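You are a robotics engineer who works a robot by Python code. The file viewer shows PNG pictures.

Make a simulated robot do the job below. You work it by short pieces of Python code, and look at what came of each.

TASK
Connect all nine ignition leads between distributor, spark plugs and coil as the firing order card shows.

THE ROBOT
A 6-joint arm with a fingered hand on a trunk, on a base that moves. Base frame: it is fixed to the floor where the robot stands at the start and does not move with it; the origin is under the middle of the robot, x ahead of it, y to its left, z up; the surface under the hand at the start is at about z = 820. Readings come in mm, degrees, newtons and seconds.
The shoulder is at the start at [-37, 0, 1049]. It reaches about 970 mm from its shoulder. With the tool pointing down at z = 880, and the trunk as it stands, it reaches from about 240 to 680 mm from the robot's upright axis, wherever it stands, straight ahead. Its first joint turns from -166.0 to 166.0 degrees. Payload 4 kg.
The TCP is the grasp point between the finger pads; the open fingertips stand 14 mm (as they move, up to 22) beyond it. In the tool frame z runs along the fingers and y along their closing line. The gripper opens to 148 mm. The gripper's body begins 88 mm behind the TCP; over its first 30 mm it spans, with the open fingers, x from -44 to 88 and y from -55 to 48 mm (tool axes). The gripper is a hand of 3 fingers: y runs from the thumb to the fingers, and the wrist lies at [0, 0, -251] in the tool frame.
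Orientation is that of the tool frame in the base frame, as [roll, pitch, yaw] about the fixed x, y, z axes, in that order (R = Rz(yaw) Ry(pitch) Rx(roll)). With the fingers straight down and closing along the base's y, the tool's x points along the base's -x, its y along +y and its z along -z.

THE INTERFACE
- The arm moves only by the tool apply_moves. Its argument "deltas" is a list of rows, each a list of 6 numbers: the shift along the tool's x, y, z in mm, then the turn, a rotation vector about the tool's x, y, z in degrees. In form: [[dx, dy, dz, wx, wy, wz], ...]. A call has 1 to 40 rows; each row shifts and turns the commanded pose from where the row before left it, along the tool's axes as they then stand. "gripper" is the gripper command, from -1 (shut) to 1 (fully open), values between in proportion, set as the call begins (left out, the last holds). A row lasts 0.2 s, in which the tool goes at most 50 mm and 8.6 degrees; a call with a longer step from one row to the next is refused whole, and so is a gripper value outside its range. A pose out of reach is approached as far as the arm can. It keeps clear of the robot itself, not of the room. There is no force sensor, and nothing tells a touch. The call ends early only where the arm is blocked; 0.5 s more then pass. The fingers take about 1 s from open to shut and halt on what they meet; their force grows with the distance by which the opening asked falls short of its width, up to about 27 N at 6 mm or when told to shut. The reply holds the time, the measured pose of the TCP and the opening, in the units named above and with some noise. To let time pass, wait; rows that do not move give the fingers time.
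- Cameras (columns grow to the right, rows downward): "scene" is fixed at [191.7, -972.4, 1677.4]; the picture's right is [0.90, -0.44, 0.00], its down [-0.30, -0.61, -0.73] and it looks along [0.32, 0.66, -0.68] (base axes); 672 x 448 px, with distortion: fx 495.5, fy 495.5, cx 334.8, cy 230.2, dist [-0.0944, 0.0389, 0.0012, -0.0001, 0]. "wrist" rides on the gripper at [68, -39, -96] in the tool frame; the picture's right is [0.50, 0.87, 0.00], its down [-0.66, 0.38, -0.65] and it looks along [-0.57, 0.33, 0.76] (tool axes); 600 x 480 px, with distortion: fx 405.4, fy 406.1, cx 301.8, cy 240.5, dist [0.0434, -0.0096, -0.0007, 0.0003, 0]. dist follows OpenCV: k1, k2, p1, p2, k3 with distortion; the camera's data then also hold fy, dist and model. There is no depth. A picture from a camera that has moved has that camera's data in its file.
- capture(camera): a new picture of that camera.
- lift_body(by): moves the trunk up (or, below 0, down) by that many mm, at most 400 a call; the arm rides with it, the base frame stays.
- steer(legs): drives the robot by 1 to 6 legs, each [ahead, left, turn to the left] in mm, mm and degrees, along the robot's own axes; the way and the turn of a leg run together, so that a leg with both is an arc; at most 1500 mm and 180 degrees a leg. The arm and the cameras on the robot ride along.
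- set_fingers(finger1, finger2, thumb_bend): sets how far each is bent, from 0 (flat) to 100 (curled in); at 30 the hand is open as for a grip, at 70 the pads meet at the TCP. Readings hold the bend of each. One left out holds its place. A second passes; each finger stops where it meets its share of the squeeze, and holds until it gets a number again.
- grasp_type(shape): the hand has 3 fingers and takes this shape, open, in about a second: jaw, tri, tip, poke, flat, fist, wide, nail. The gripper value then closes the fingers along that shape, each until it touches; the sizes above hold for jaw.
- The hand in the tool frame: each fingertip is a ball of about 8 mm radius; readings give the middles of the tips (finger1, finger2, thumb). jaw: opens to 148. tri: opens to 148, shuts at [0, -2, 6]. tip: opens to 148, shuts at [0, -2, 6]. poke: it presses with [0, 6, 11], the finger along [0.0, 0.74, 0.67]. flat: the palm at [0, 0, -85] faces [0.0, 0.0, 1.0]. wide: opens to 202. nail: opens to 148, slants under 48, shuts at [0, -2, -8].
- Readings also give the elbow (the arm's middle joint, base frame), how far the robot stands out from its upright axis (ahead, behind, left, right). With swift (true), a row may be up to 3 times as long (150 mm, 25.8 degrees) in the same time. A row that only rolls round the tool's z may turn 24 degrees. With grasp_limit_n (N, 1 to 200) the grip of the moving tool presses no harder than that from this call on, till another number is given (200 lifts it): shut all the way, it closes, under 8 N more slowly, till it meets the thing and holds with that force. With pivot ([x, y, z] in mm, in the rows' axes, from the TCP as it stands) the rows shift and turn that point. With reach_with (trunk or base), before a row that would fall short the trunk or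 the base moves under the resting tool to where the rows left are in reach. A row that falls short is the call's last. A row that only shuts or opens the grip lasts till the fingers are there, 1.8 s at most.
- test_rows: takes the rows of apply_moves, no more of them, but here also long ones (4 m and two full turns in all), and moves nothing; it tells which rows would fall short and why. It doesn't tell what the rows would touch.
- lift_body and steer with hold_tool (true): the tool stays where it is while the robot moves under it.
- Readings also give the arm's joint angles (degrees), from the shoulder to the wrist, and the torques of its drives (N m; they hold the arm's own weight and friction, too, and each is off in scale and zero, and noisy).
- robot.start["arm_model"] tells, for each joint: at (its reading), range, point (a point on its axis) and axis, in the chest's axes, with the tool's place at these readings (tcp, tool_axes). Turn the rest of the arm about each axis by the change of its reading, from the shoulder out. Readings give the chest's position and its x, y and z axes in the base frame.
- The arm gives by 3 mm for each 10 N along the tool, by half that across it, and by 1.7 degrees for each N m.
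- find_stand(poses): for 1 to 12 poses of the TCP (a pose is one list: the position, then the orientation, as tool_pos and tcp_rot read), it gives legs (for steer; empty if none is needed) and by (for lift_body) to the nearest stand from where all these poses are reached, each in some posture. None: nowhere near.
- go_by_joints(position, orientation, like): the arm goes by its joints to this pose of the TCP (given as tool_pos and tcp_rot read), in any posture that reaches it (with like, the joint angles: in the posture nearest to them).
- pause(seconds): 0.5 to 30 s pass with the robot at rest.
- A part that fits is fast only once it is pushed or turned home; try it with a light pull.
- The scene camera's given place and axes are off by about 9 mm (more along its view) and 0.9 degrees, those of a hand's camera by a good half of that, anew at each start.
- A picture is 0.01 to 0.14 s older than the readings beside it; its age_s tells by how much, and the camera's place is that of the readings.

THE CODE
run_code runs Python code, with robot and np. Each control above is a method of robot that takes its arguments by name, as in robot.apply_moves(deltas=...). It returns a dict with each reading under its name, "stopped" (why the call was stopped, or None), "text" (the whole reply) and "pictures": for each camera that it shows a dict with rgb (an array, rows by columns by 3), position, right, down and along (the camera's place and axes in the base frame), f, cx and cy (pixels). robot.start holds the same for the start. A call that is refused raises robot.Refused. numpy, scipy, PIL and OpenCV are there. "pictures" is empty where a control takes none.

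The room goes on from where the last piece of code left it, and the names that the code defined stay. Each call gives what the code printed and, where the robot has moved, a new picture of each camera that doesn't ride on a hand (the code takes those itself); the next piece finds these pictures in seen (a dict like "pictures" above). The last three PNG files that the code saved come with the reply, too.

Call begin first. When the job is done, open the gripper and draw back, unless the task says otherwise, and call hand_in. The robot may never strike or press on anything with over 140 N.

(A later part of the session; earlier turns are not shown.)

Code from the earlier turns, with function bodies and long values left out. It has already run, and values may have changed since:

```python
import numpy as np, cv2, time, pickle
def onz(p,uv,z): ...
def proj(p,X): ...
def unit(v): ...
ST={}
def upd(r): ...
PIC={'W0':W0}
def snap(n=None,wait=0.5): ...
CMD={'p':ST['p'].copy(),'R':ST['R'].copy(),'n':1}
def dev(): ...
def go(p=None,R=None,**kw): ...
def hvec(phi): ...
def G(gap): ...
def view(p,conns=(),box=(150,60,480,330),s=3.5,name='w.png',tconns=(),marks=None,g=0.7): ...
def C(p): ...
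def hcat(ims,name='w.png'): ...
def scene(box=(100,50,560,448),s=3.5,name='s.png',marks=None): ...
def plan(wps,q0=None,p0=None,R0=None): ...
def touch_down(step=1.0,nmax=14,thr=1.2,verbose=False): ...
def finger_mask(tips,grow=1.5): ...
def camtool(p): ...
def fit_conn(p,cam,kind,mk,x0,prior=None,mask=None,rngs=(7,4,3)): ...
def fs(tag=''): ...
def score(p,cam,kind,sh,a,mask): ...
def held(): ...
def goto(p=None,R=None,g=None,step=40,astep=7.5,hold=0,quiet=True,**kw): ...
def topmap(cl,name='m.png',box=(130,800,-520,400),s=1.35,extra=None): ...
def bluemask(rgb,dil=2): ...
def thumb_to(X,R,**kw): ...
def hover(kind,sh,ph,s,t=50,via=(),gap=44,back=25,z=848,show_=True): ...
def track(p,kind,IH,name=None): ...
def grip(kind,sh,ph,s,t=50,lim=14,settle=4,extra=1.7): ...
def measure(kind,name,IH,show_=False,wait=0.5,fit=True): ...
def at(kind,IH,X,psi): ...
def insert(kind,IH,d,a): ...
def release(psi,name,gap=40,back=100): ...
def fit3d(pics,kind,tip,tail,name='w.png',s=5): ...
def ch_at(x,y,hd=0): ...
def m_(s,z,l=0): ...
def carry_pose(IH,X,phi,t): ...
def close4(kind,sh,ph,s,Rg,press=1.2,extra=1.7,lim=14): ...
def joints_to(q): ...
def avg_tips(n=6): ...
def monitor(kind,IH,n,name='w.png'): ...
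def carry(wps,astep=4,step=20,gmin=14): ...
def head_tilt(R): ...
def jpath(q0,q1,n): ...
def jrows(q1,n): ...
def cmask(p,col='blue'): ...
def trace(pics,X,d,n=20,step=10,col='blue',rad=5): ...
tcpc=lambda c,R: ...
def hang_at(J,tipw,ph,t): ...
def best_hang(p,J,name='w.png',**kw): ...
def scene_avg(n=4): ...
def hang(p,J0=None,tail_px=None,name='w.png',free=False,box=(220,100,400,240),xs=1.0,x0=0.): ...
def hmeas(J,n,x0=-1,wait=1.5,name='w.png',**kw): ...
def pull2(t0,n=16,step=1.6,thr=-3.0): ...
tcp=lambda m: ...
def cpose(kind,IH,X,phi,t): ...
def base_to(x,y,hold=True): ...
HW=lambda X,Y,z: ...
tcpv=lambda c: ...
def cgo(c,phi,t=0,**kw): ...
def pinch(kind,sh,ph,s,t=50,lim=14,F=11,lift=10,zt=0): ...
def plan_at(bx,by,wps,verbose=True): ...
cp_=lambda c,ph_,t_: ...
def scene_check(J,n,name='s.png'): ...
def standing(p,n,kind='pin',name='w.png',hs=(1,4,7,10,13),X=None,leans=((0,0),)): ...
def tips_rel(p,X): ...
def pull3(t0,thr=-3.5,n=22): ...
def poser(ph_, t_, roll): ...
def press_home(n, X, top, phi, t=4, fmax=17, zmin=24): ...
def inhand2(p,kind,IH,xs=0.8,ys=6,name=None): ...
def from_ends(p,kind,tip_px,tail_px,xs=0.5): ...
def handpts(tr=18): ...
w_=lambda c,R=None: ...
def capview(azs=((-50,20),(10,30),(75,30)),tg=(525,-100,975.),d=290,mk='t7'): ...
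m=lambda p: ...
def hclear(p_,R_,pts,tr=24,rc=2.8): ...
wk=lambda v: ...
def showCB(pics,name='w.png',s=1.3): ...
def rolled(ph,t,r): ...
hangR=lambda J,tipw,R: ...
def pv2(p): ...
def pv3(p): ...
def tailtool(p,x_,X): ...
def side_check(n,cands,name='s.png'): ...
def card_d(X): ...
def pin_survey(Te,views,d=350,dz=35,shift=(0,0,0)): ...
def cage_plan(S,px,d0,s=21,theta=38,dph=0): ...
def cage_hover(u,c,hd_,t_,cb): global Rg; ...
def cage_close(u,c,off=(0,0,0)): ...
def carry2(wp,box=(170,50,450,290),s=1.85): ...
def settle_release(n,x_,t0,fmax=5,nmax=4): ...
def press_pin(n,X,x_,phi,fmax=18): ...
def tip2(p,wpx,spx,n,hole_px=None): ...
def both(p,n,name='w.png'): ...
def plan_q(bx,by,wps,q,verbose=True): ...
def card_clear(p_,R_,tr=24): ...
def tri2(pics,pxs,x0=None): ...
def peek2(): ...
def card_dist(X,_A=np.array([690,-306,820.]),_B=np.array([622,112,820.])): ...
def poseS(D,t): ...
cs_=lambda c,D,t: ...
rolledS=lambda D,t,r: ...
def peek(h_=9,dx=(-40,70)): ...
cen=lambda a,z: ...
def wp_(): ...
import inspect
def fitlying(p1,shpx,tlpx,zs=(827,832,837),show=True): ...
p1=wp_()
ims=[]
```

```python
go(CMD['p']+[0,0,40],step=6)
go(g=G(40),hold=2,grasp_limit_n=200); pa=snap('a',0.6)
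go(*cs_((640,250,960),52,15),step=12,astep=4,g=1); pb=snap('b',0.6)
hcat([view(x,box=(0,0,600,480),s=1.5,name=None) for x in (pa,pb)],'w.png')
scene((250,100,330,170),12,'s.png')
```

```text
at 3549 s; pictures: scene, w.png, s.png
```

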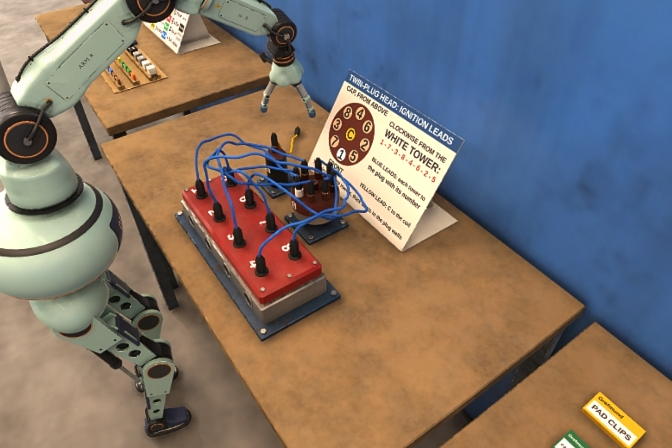

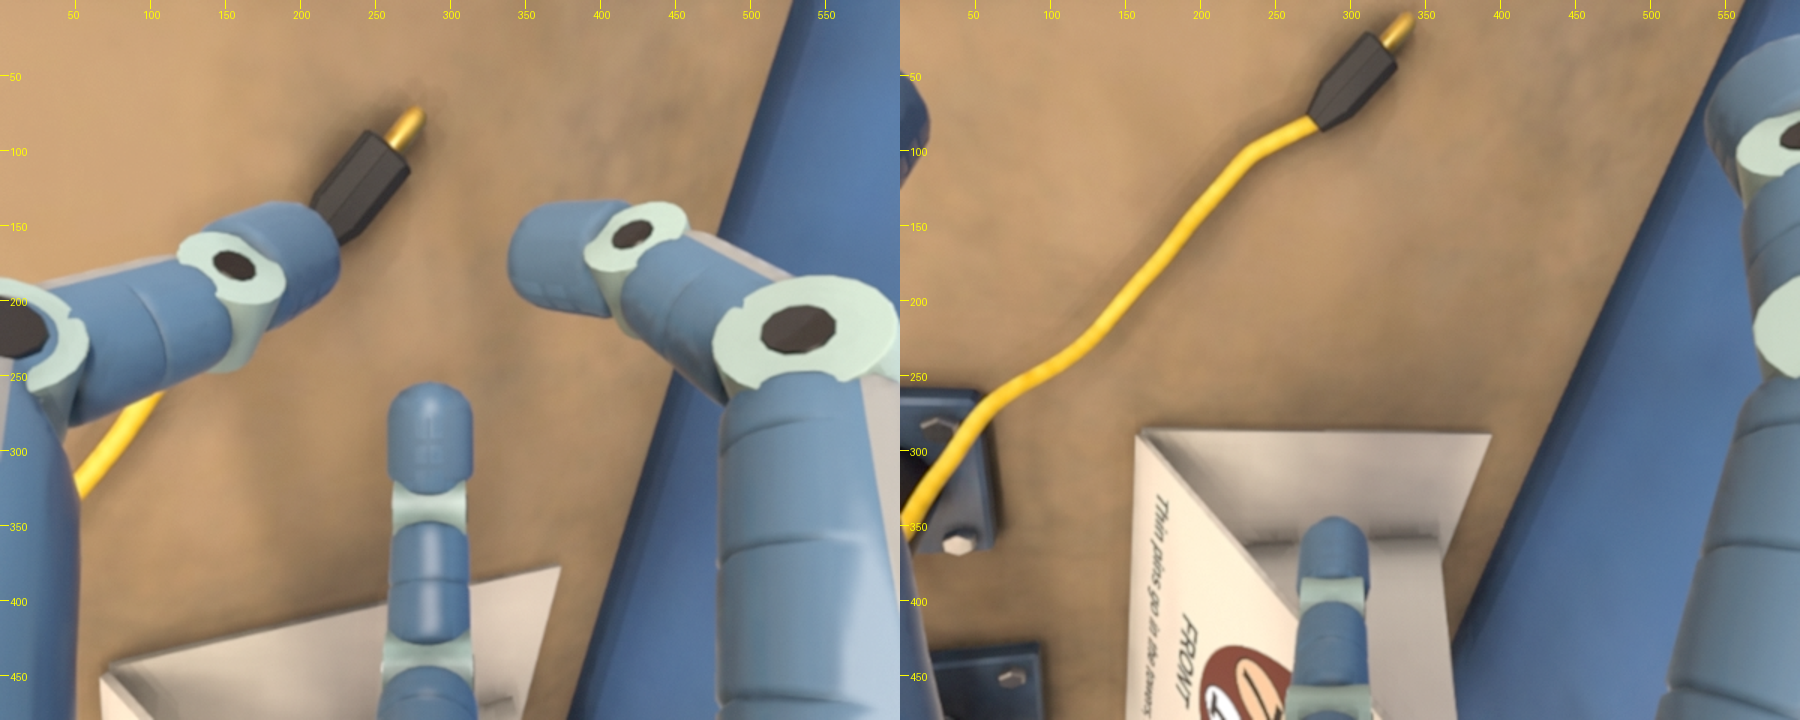

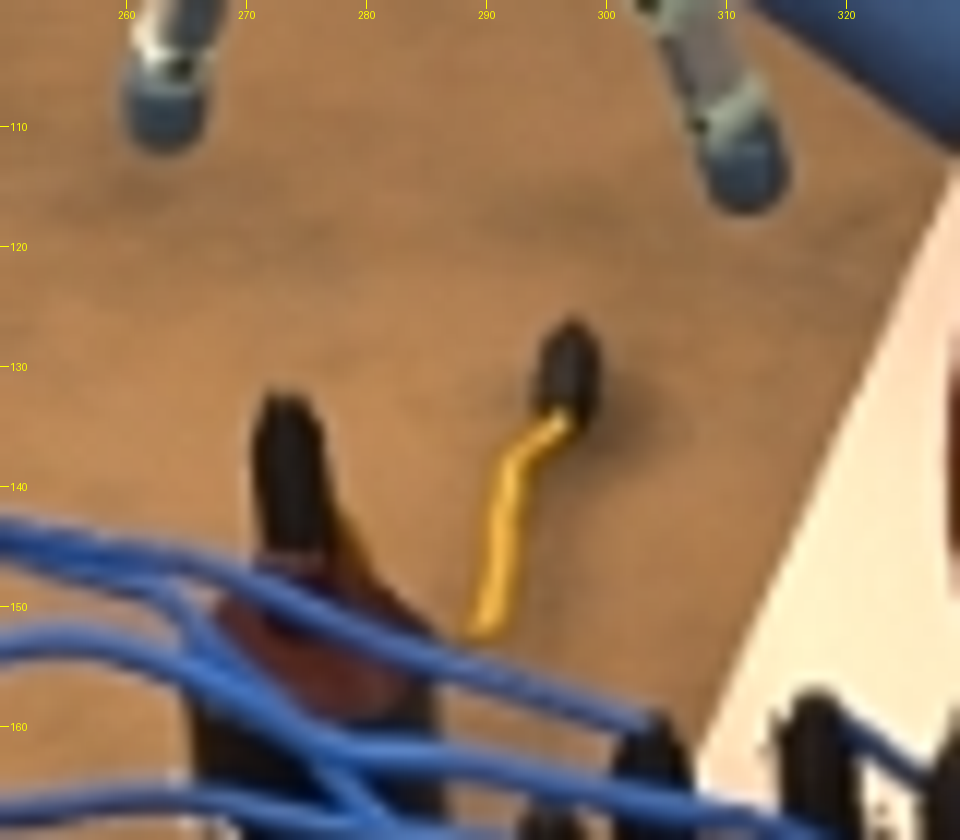

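```python
go(*cs_((600,290,950),30,25),step=12,astep=4,g=1); pc=snap('c',0.6)
view(pc,box=(0,0,600,480),s=1.6,name='w.png')
import types
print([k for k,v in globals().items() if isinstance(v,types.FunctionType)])
```

```text
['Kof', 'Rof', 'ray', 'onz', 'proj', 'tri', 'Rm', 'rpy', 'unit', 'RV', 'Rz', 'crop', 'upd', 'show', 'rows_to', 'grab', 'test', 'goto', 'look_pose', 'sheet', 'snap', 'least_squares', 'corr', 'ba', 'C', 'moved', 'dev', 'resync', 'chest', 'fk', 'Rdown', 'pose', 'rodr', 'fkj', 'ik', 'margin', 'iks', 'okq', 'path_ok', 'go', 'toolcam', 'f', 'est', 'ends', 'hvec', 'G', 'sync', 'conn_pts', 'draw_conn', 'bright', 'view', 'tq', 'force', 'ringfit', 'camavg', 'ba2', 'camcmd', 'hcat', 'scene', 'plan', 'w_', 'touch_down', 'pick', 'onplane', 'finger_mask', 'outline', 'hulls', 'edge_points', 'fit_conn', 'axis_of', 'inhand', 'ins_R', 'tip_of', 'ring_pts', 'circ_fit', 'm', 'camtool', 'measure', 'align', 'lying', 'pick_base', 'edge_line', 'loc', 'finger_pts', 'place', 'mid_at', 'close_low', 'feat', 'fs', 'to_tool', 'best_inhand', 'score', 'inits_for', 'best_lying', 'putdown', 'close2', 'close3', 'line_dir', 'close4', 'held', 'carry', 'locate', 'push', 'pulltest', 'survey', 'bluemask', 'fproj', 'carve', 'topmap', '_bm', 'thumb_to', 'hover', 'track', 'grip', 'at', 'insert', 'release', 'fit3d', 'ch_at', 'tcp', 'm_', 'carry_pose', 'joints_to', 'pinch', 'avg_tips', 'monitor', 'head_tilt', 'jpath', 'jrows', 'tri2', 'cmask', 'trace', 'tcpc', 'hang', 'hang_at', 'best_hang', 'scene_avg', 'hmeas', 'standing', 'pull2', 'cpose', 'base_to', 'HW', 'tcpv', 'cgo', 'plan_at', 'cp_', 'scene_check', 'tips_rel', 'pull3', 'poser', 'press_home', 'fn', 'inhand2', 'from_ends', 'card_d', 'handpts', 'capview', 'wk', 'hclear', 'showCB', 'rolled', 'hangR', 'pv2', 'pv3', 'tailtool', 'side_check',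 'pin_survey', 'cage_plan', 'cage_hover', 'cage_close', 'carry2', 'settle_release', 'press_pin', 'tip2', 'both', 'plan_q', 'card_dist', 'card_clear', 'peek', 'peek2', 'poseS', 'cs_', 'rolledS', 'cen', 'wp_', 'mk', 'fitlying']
at 3551 s; pictures: scene, w.png
```

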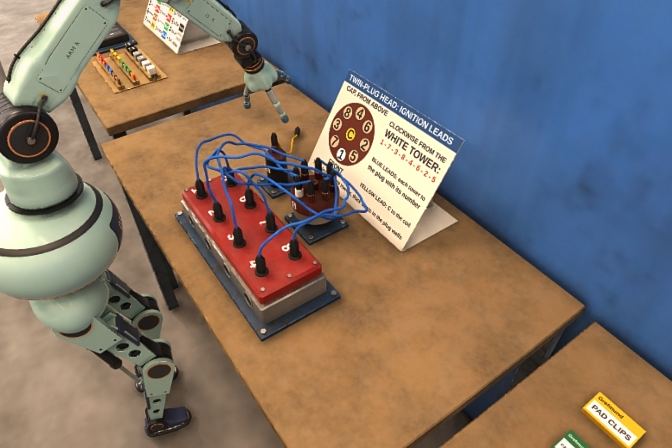

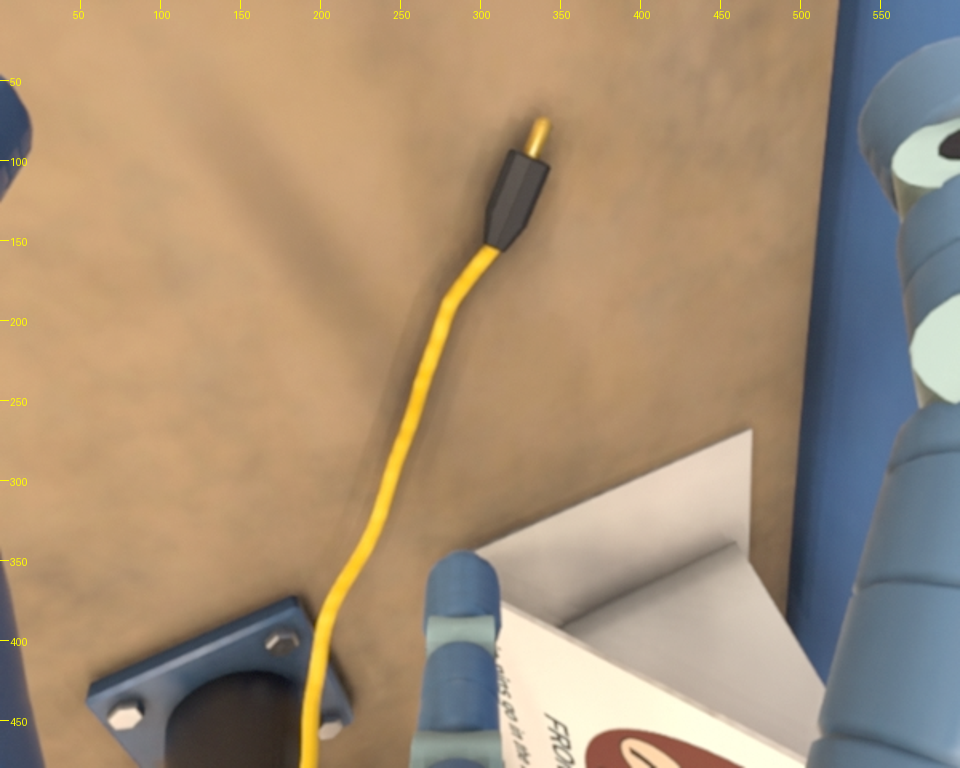

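```python
pb=PIC['b']
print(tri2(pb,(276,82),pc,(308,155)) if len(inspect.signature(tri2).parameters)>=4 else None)
```

```text
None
at 3551 s; pictures: none, as the robot has not moved
```

```python
S=[pb,pc]
T,e=tri2(S,[(276,82),(308,155)]); print(T,e)
KB,e=tri2(S,[(234,102),(280,188)]); print(KB,e,np.linalg.norm(KB-T))
print(tri2(S,[(338,10),(339,74)]),tri2(S,[(321,33),(331,98)]))
cb=trace(S,T,KB-T,n=22,col='yellow'); print(cb.round(1))
```

```text
[659.22 265.89 825.11] 1.0
[639.17 247.95 825.94] 1.5 26.91770592671569
(array([679.85, 311.13, 825.74]), np.float64(0.3)) (array([675.71, 297.89, 823.57]), np.float64(0.4))
[[659.2 265.9 825.1]
 [651.4 259.6 825.4]
 [643.9 253.2 827.2]
 [637.2 245.6 828.4]
 [632.4 236.4 830. ]
 [628.  227.4 830.8]
 [623.2 218.8 832.8]
 [618.9 210.  834.9]
 [615.  200.5 834.8]
 [610.8 191.4 834.5]
 [606.6 182.3 834.6]
 [602.8 173.  833.2]
 [598.5 163.8 834.9]
 [592.1 156.1 840.7]
 [584.8 151.  847.2]
 [577.5 147.2 853.5]
 [570.9 143.2 860.1]
 [565.1 135.4 864.7]
 [561.3 125.2 867.5]
 [557.8 116.7 871.5]
 [554.  108.5 875.9]]
at 3551 s; pictures: none, as the robot has not moved
```

```python
rm_=lambda M,D,t,r:(np.array(M,float)-poseS(D,t)@np.array([-r/2*.866,-r/2*.5,6.]),poseS(D,t))
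cb2=cb+[-0.7,0,2.5]
Ms=np.array([624.5,222.5,829.])
coilpts=np.array([[520,67,z] for z in range(900,996,5)]+[list(cb2[-1]+(np.array([520,67,992])-cb2[-1])*s) for s in np.linspace(0,1,12)])
for D,t in ((55,36),(52,36),(58,32),(50,40)):
    w=rm_(Ms,D,t,20); print(D,t,round(card_clear(*w,22)),round(hclear(*w,coilpts,22)),round(hclear(*w,cb2[8:],22)))
wp=[rm_(Ms+[0,0,90],56,30,20),rm_(Ms+[0,0,22],56,34,20),rm_(Ms,56,34,20),rm_((646,255,833),48,38,10)]
ok,q=plan(wp); print(ok,q)
go(*wp[0],g=G(34),step=15,astep=4)
upd(robot.set_fingers(finger1=52,finger2=63,thumb_bend=63)); fs()
go(*wp[1],step=8,astep=3); p1=snap('a',0.6)
view(p1,box=(100,10,500,400),s=2.4,name='w.png',marks=[tuple(proj(C(p1),x)) for x in cb2[:9]])
```

```text
55 36 30 14 14
52 36 29 15 13
58 32 32 32 15
50 40 28 0 12
path: margin 54 jump 17 min|q5| 20 end [ -5.  46.   0.  86.  46.  32. -29.]
path: margin 60 jump 11 min|q5| 29 end [ -4.  54.   0.  86.  66.  29. -49.]
path: margin 61 jump 2 min|q5| 28 end [ -4.  57.   0.  85.  68.  28. -53.]
path: margin 61 jump 9 min|q5| 23 end [ -7.  57.   0.  86.  85.  23. -59.]
True [ -7.12  57.37   0.    85.64  85.01  23.45 -59.29]
 39.2 [52.0, 63.0, 63.0] [[35.0, 20.2, 6.5], [-18.0, 11.3, 6.2], [0.3, -20.1, 5.6]]
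at 3557 s; pictures: scene, w.png
```

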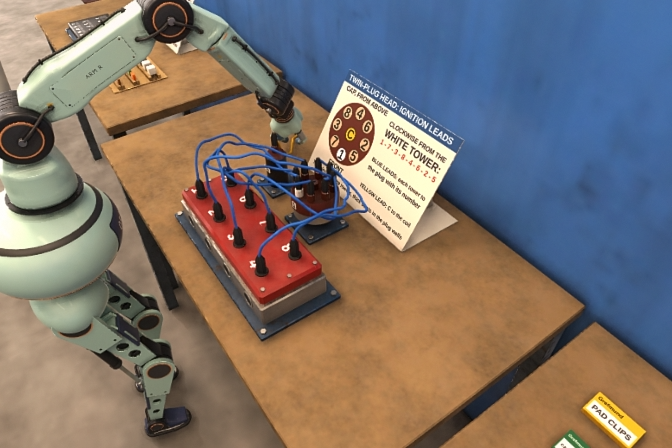

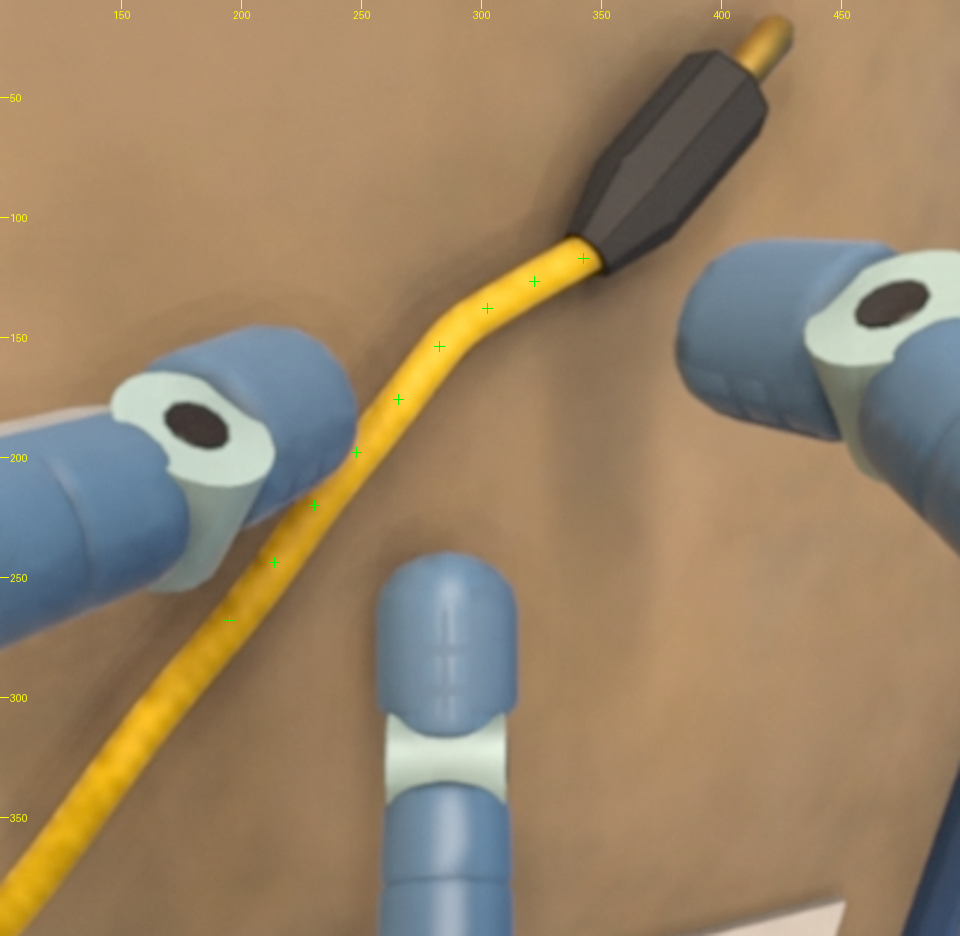

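```python
ims=[]
go(*rm_(Ms+[0,0,6],56,34,20.5),step=4,hold=1); wp_()
F,t0=touch_down(step=0.7,thr=1.2); 
tipsw=lambda:[(np.array(ST['r']['tool_pos'])+CMD['R']@np.array(t)).round(1) for t in ST['r']['fingertips']]
print(F,CMD['p'],tipsw(),dev())
goto(CMD['p']+[0,0,0.9],hold=1); wp_()
hcat(ims,'w.png')
```

```text
 39.2 [52.0, 63.0, 63.0] [[35.0, 20.2, 6.5], [-18.1, 10.3, 5.4], [0.3, -20.1, 5.6]]
[0.23 0.87 1.76] [627.38 226.76 841.51] [array([648.2, 259.1, 857.8]), array([639.1, 213.5, 830.2]), array([610.1, 234. , 830.5])] (array([ 0.02,  1.54, -0.91]), array([0.23, 0.39, 0.36]))
 39.8 [52.0, 63.0, 61.0] [[35.0, 20.2, 6.5], [-18.1, 10.3, 5.4], [-0.3, -22.4, 5.6]]
at 3562 s; pictures: scene, w.png
```

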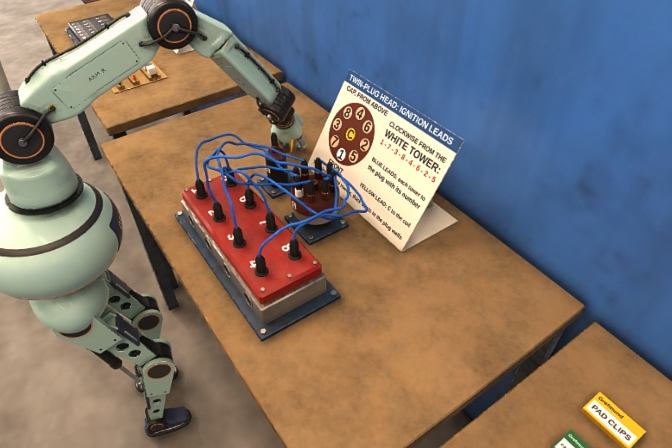

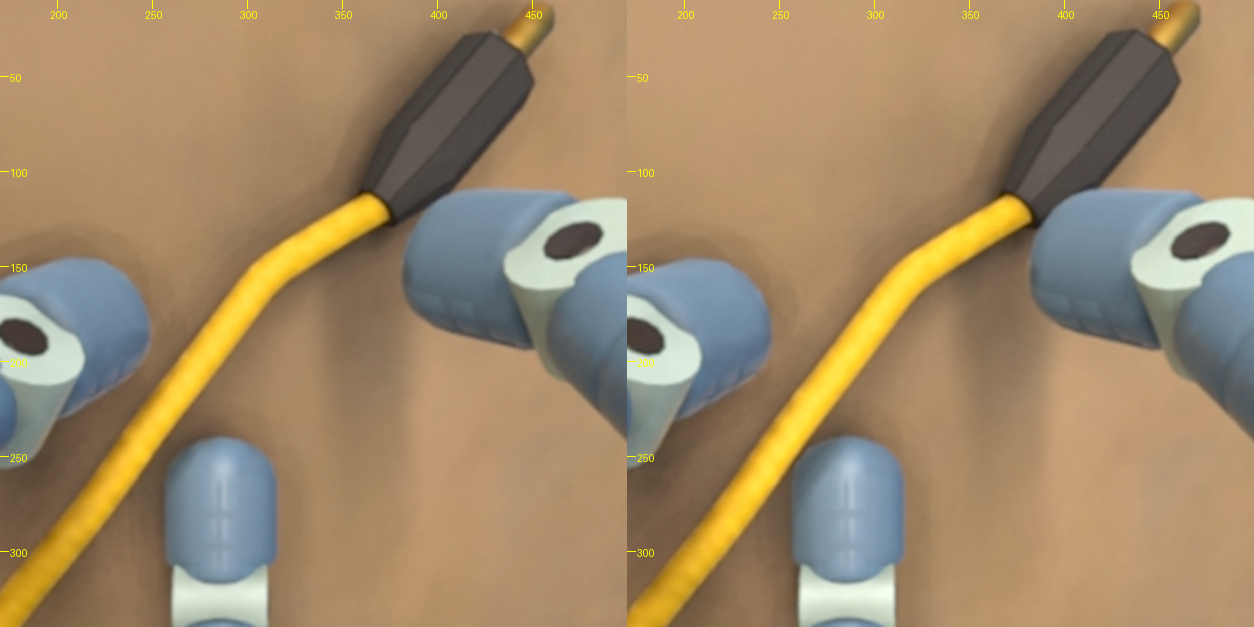

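```python
ims=[]
goto(CMD['p']+np.r_[hvec(56-90)[:2]*1.0,0])
upd(robot.set_fingers(finger2=66.5,thumb_bend=66.5)); goto(CMD['p']+[0,0,-1.8],hold=1); wp_(); print(tipsw())
upd(robot.set_fingers(finger2=69.7,thumb_bend=69.7)); wp_(); print(tipsw())
hcat(ims,'w.png')
```

```text
34.9 [52.0, 66.0, 67.0] [[35.0, 20.2, 6.5], [-13.4, 7.0, 6.6], [-0.5, -15.8, 5.5]]
[array([648.8, 258.7, 856.8]), array([636.9, 218.3, 829.6]), array([614.7, 232.2, 830.4])]
 31.3 [52.0, 68.0, 69.0] [[35.0, 20.2, 6.5], [-9.2, 6.0, 6.3], [-0.1, -10.8, 6.5]]
[array([649. , 258.9, 856.3]), array([636. , 222.1, 831.1]), array([620. , 232.5, 830.6])]
at 3566 s; pictures: scene, w.png
```

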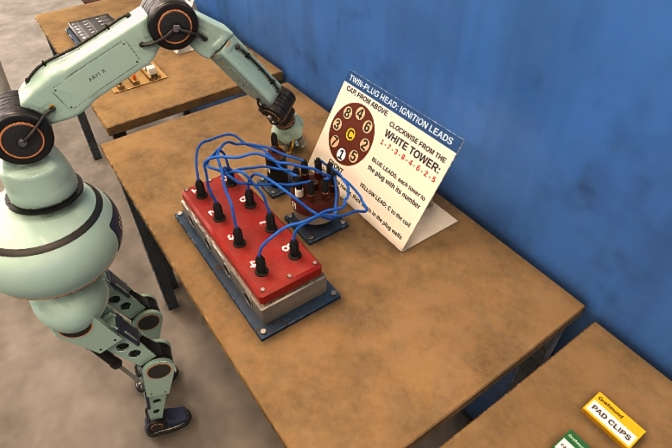

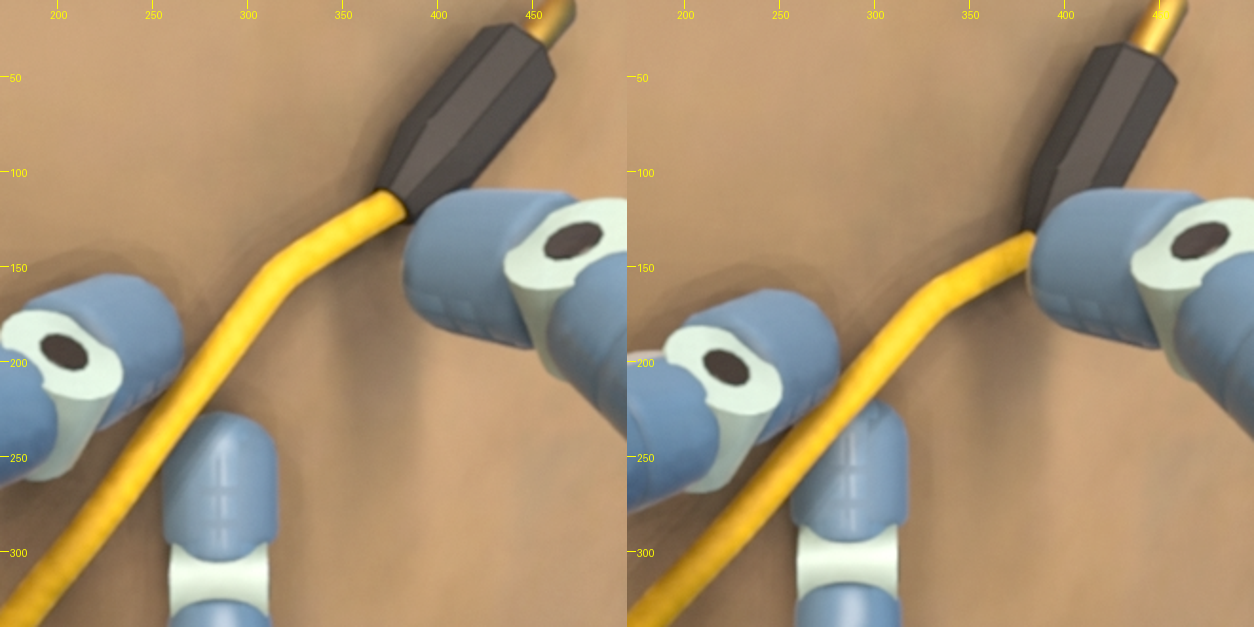

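```python
ims=[]; p0=CMD['p'].copy()
goto(p0+np.r_[hvec(56)[:2]*-3,14],step=3,hold=1); wp_(); print(tipsw())
upd(robot.set_fingers(finger2=65,thumb_bend=65)); pa=wp_()
goto(p0+np.r_[hvec(56)[:2]*-12,1.0],step=3,hold=1); pb_=wp_(); print(tipsw())
hcat(ims,'w.png')
```

```text
31.3 [52.0, 68.0, 69.0] [[35.0, 20.2, 6.5], [-9.2, 6.0, 6.3], [-0.1, -10.8, 6.5]]
[array([647.4, 255.1, 870.9]), array([634.4, 218.3, 845.7]), array([618.4, 228.7, 845.2])]
 36.4 [52.0, 65.0, 65.0] [[35.0, 20.2, 6.5], [-14.8, 9.3, 5.7], [0.3, -17.6, 5.3]]
 36.7 [52.0, 65.0, 65.0] [[35.0, 20.2, 6.5], [-14.8, 9.3, 5.7], [0.5, -17.9, 5.7]]
[array([644. , 248.8, 856.5]), array([634. , 206.4, 830. ]), array([608. , 223.6, 829.8])]
at 3572 s; pictures: scene, w.png
```

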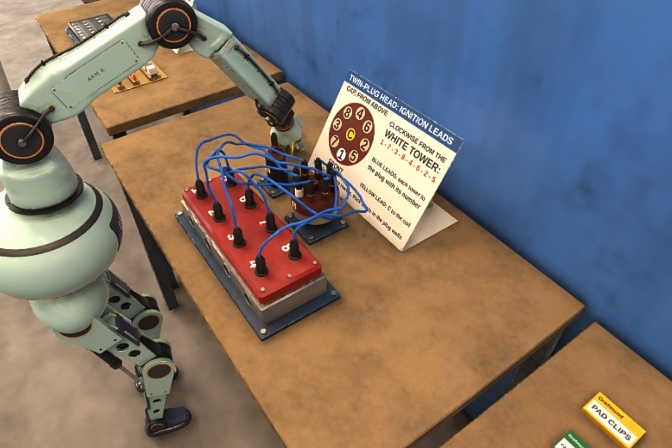

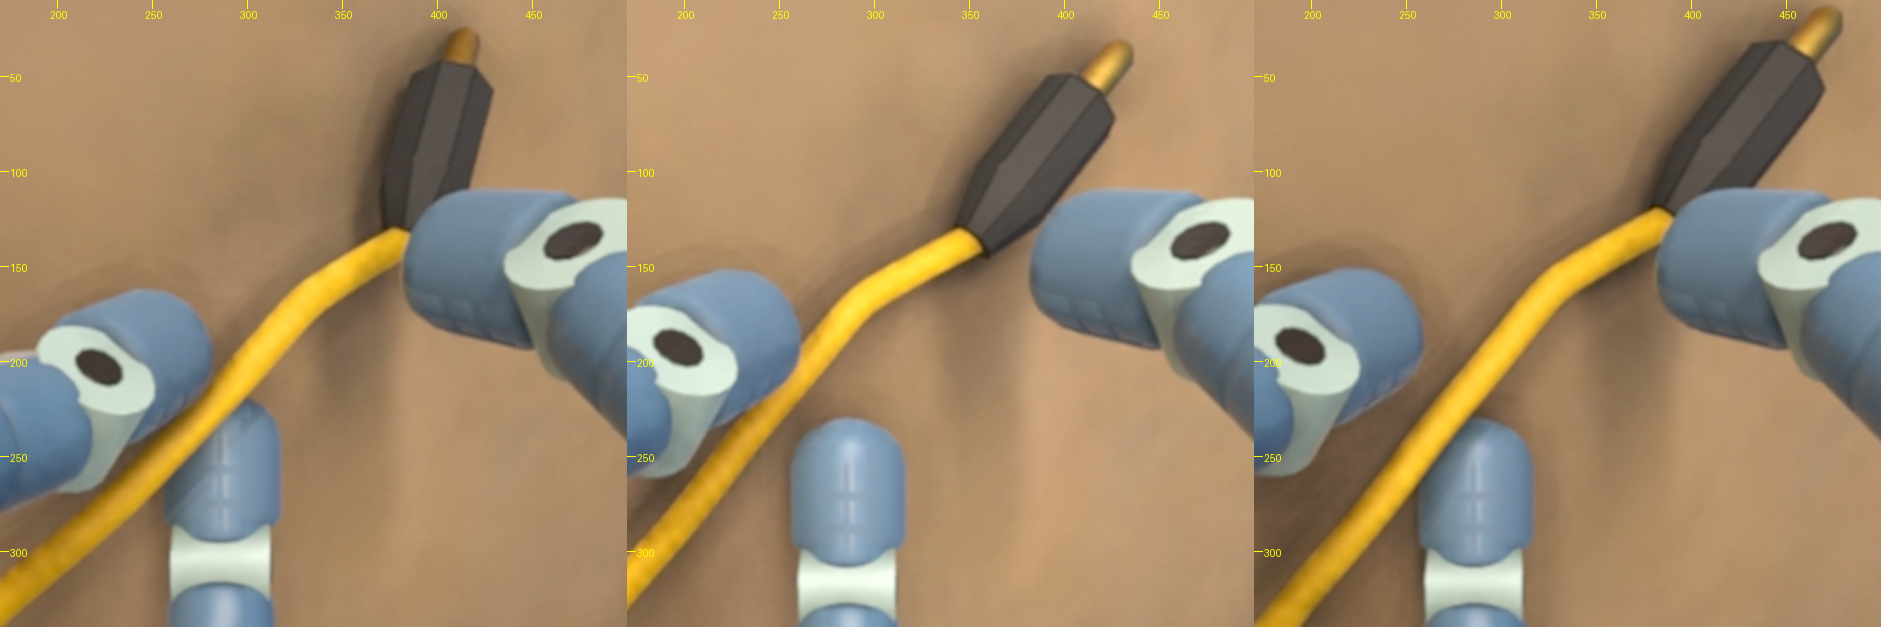

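```python
ims=[]
goto(CMD['p']+np.r_[hvec(66)[:2]*-19+hvec(-24)[:2]*1.5,0.3],step=3,hold=1); wp_(); print(tipsw())
upd(robot.set_fingers(finger2=67,thumb_bend=67)); goto(CMD['p']+[0,0,-1.6],hold=1); wp_(); print(tipsw())
upd(robot.set_fingers(finger2=69.7,thumb_bend=69.7)); wp_(); print(tipsw())
hcat(ims,'w.png')
```

```text
36.9 [52.0, 65.0, 65.0] [[35.0, 20.2, 6.5], [-14.8, 9.3, 5.7], [0.5, -17.9, 5.7]]
[array([635.3, 231.2, 858.5]), array([625.3, 188.8, 832. ]), array([599.3, 206. , 831.8])]
 34.1 [52.0, 67.0, 67.0] [[35.0, 20.2, 6.5], [-10.9, 7.2, 5.5], [0.5, -13.9, 6.3]]
[array([635.7, 230.2, 857.5]), array([623.6, 191.4, 832.5]), array([603.7, 204.7, 831.4])]
 32.2 [52.0, 67.0, 69.0] [[35.0, 20.2, 6.5], [-9.9, 5.8, 6.5], [-0.4, -11.6, 6.0]]
[array([635.7, 230.2, 857.5]), array([622.6, 192.9, 831.7]), array([605.8, 203.5, 831.9])]
at 3577 s; pictures: scene, w.png
```

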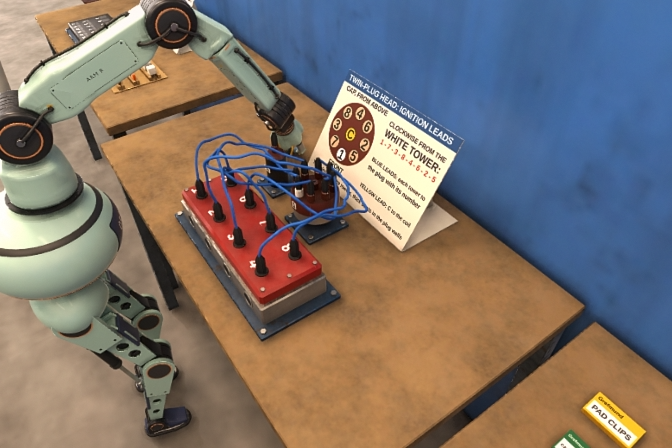

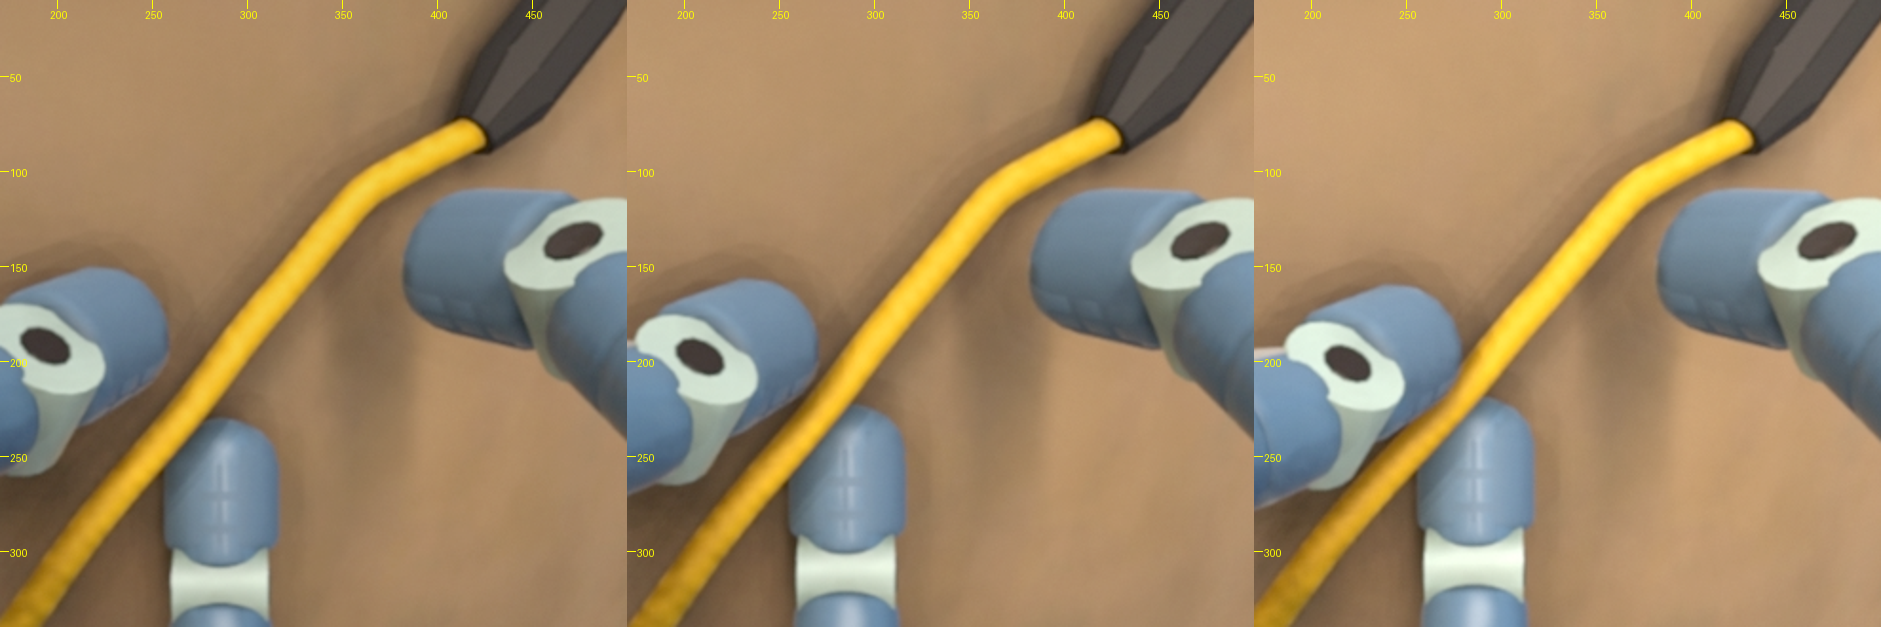

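```python
upd(robot.set_fingers(finger2=62,thumb_bend=62))
goto(CMD['p']+[6,10,25],step=5); goto(CMD['p']+[8,10,30],step=8,g=G(60),grasp_limit_n=200)
go(*cs_((625,215,960),60,12),step=12,astep=4,g=1); pb=snap('b',0.6)
go(*cs_((560,230,950),15,22),step=12,astep=4,g=1); pc=snap('c',0.6)
hcat([view(x,box=(0,0,600,480),s=1.5,name=None,marks=[tuple(proj(C(x),y)) for y in cb[::2]]) for x in (pb,pc)],'w.png')
```

```text
at 3587 s; pictures: scene, w.png
```

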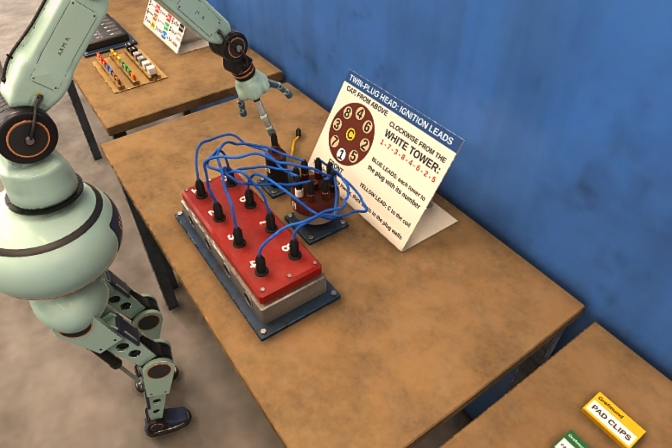

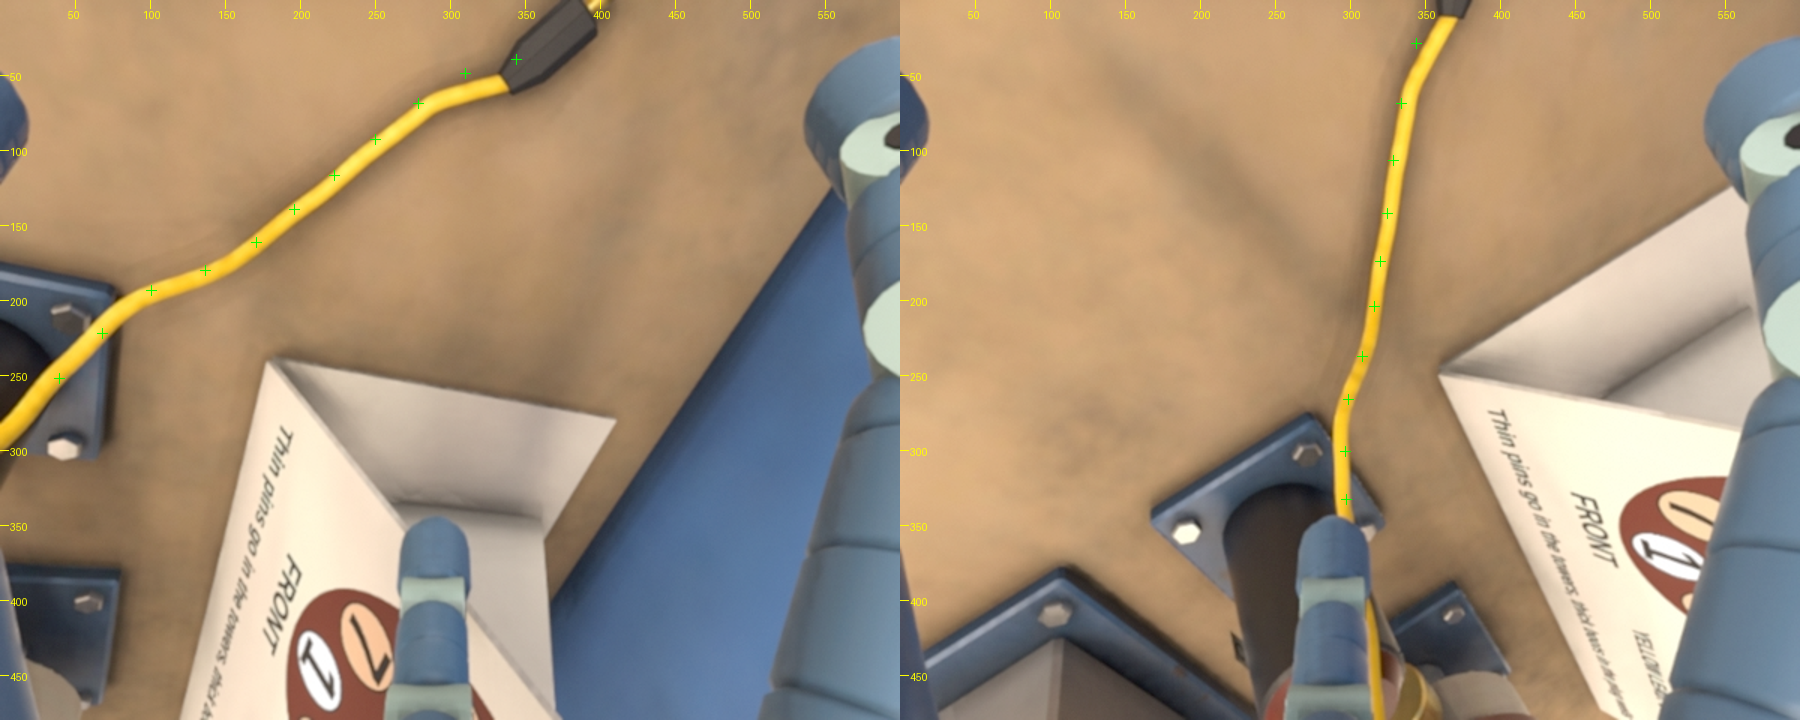

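```python
S=[pb,pc]
T,e=tri2(S,[(335,56),(364,10)]); print(T,e)
cb=trace(S,T,[-.8,-.6,0],n=22,col='yellow'); print(cb.round(1))
coilpts=np.array([[520+30*np.cos(a),67+30*np.sin(a),z] for a in np.linspace(0,6.28,16) for z in range(830,946,10)]+[[520+8*np.cos(a),67+8*np.sin(a),z] for a in np.linspace(0,6.28,8) for z in range(950,996,5)])
rear=np.array([cb[-1]+(np.array([520,67,992])-cb[-1])*s for s in np.linspace(0,1,14)])
for M in ([591,157,832],[586,153,836]):
  for D,t in ((45,10),(45,15),(45,20),(35,15),(35,22),(55,15)):
    w=rm_(M,D,t,20); print(M,D,t,round(card_clear(*w,22)),round(hclear(*w,coilpts,22)),round(hclear(*w,rear,22)),round(hclear(*w,cb[16:],22)))
```

```text
[662.32 256.23 816.33] 0.6
[[662.3 256.2 816.3]
 [653.8 251.  821.3]
 [646.3 247.1 828.4]
 [638.1 240.5 830.5]
 [632.5 230.4 830.8]
 [627.6 221.3 830.8]
 [623.1 212.4 831.3]
 [619.  203.1 830.7]
 [615.1 193.9 830.6]
 [610.2 185.1 831.6]
 [605.3 176.5 833.1]
 [600.9 167.5 834.2]
 [595.8 159.3 837.4]
 [590.1 151.5 840.2]
 [583.2 144.5 843. ]
 [575.7 138.8 847.2]
 [568.3 134.6 853.6]
 [563.1 130.2 861.7]
 [558.8 121.3 866.8]
 [555.1 113.4 871.9]
 [551.4 104.8 875.9]]
[591, 157, 832] 45 10 19 25 26 26
[591, 157, 832] 45 15 19 14 17 25
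[591, 157, 832] 45 20 18 3 8 19
[591, 157, 832] 35 15 23 15 18 22
[591, 157, 832] 35 22 23 1 6 17
[591, 157, 832] 55 15 15 14 17 21
[586, 153, 836] 45 10 24 19 22 21
[586, 153, 836] 45 15 24 10 13 21
[586, 153, 836] 45 20 24 0 4 20
[586, 153, 836] 35 15 27 11 14 17
[586, 153, 836] 35 22 27 -3 2 17
[586, 153, 836] 55 15 19 10 13 18
at 3587 s; pictures: none, as the robot has not moved
```

```python
Ms=np.array([585.5,148.5,833.])
wp=[rm_(Ms+[15,25,120],45,12,21),rm_(Ms+[8,12,70],45,11,21),rm_(Ms+[2,2,25],45,11,21),rm_(Ms,45,11,21)]
for w in wp: print(round(card_clear(*w,22)),round(hclear(*w,coilpts,22)),round(hclear(*w,rear,22)))
ok,q=plan(wp)
goto(CMD['p']+[10,10,15],g=G(36),step=10)
go(*wp[0],step=12,astep=4)
upd(robot.set_fingers(finger1=56,finger2=62.5,thumb_bend=62.5)); fs()
go(*wp[1],step=8); go(*wp[2],step=6); p1=snap('a',0.6)
view(p1,box=(100,10,500,400),s=2.4,name='w.png',marks=[tuple(proj(C(p1),x)) for x in cb[8:20]])
```

```text
70 80 88
50 51 56
32 21 28
22 14 16
path: margin 46 jump 12 min|q5| 20 end [-7. 43.  0. 81. 10. 42. 15.]
path: margin 64 jump 2 min|q5| 38 end [-6. 46.  0. 83. 11. 38. 13.]
path: margin 62 jump 2 min|q5| 33 end [-5. 50.  0. 85. 12. 33. 10.]
path: margin 62 jump 1 min|q5| 31 end [-5. 53.  0. 84. 13. 31.  9.]
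 34.0 [56.0, 62.0, 62.0] [[29.0, 17.4, 6.4], [-19.3, 11.2, 6.1], [-0.9, -22.9, 5.8]]
at 3596 s; pictures: scene, w.png
```

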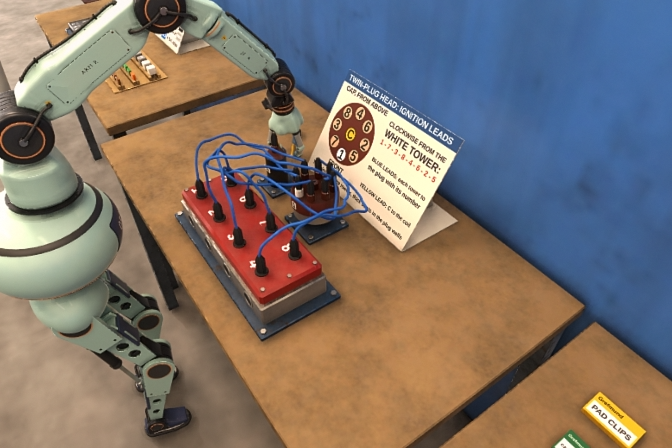

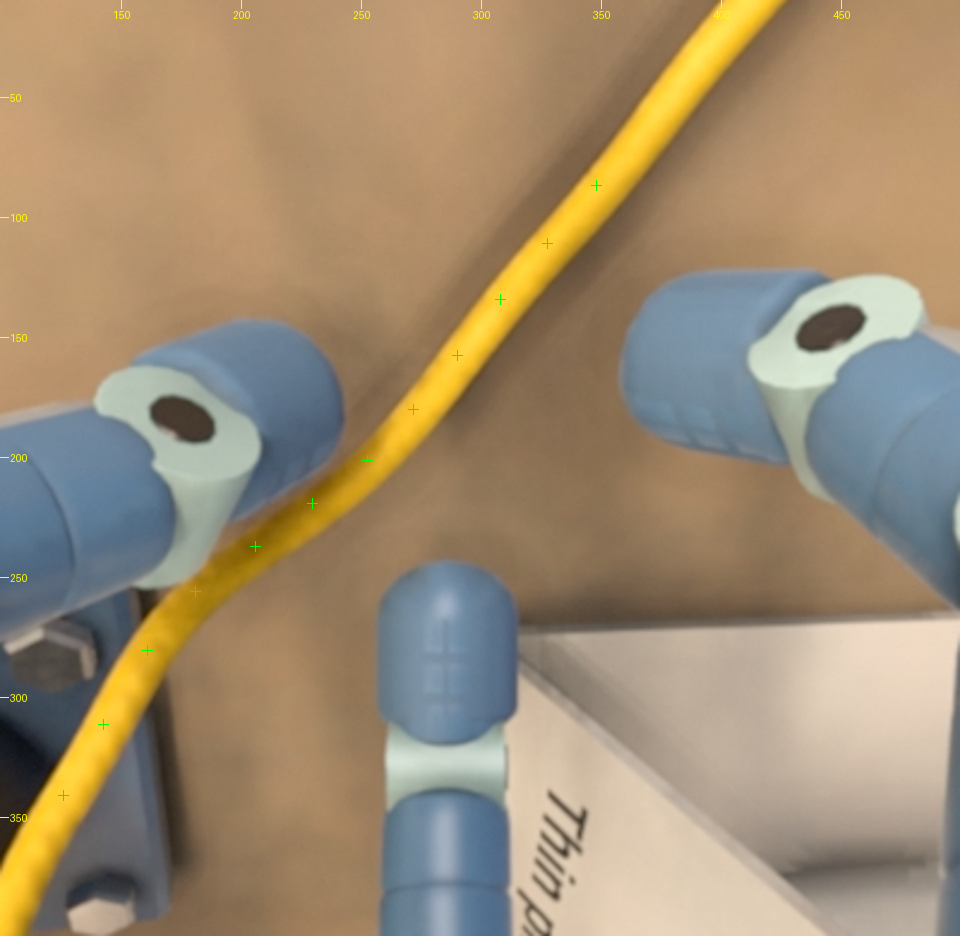

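```python
ims=[]
go(*rm_(Ms+[0,0,-0.5],45,11,22),step=4,hold=1); wp_(); print(tipsw())
upd(robot.set_fingers(finger2=67,thumb_bend=67)); wp_(); print(tipsw())
upd(robot.set_fingers(finger2=69.7,thumb_bend=69.7)); wp_(); print(tipsw())
hcat(ims,'w.png')
```

```text
34.0 [56.0, 62.0, 62.0] [[29.0, 17.4, 6.4], [-19.3, 11.2, 6.1], [-0.9, -22.9, 5.8]]
[array([617.7, 181.1, 839.1]), array([599.8, 136.6, 830.8]), array([571.6, 163.2, 830.9])]
 27.2 [56.0, 67.0, 67.0] [[29.0, 17.4, 6.4], [-12.0, 6.6, 5.2], [-0.4, -13.8, 6.1]]
[array([617.7, 181.1, 839.1]), array([597.1, 144.7, 832.4]), array([580.5, 161.3, 831.5])]
 24.6 [56.0, 69.0, 69.0] [[29.0, 17.4, 6.4], [-8.8, 5.6, 6.6], [0.1, -9.7, 6.4]]
[array([617.7, 181.1, 839.1]), array([597.1, 148.2, 831.5]), array([584.6, 160.7, 831.7])]
at 3601 s; pictures: scene, w.png
```

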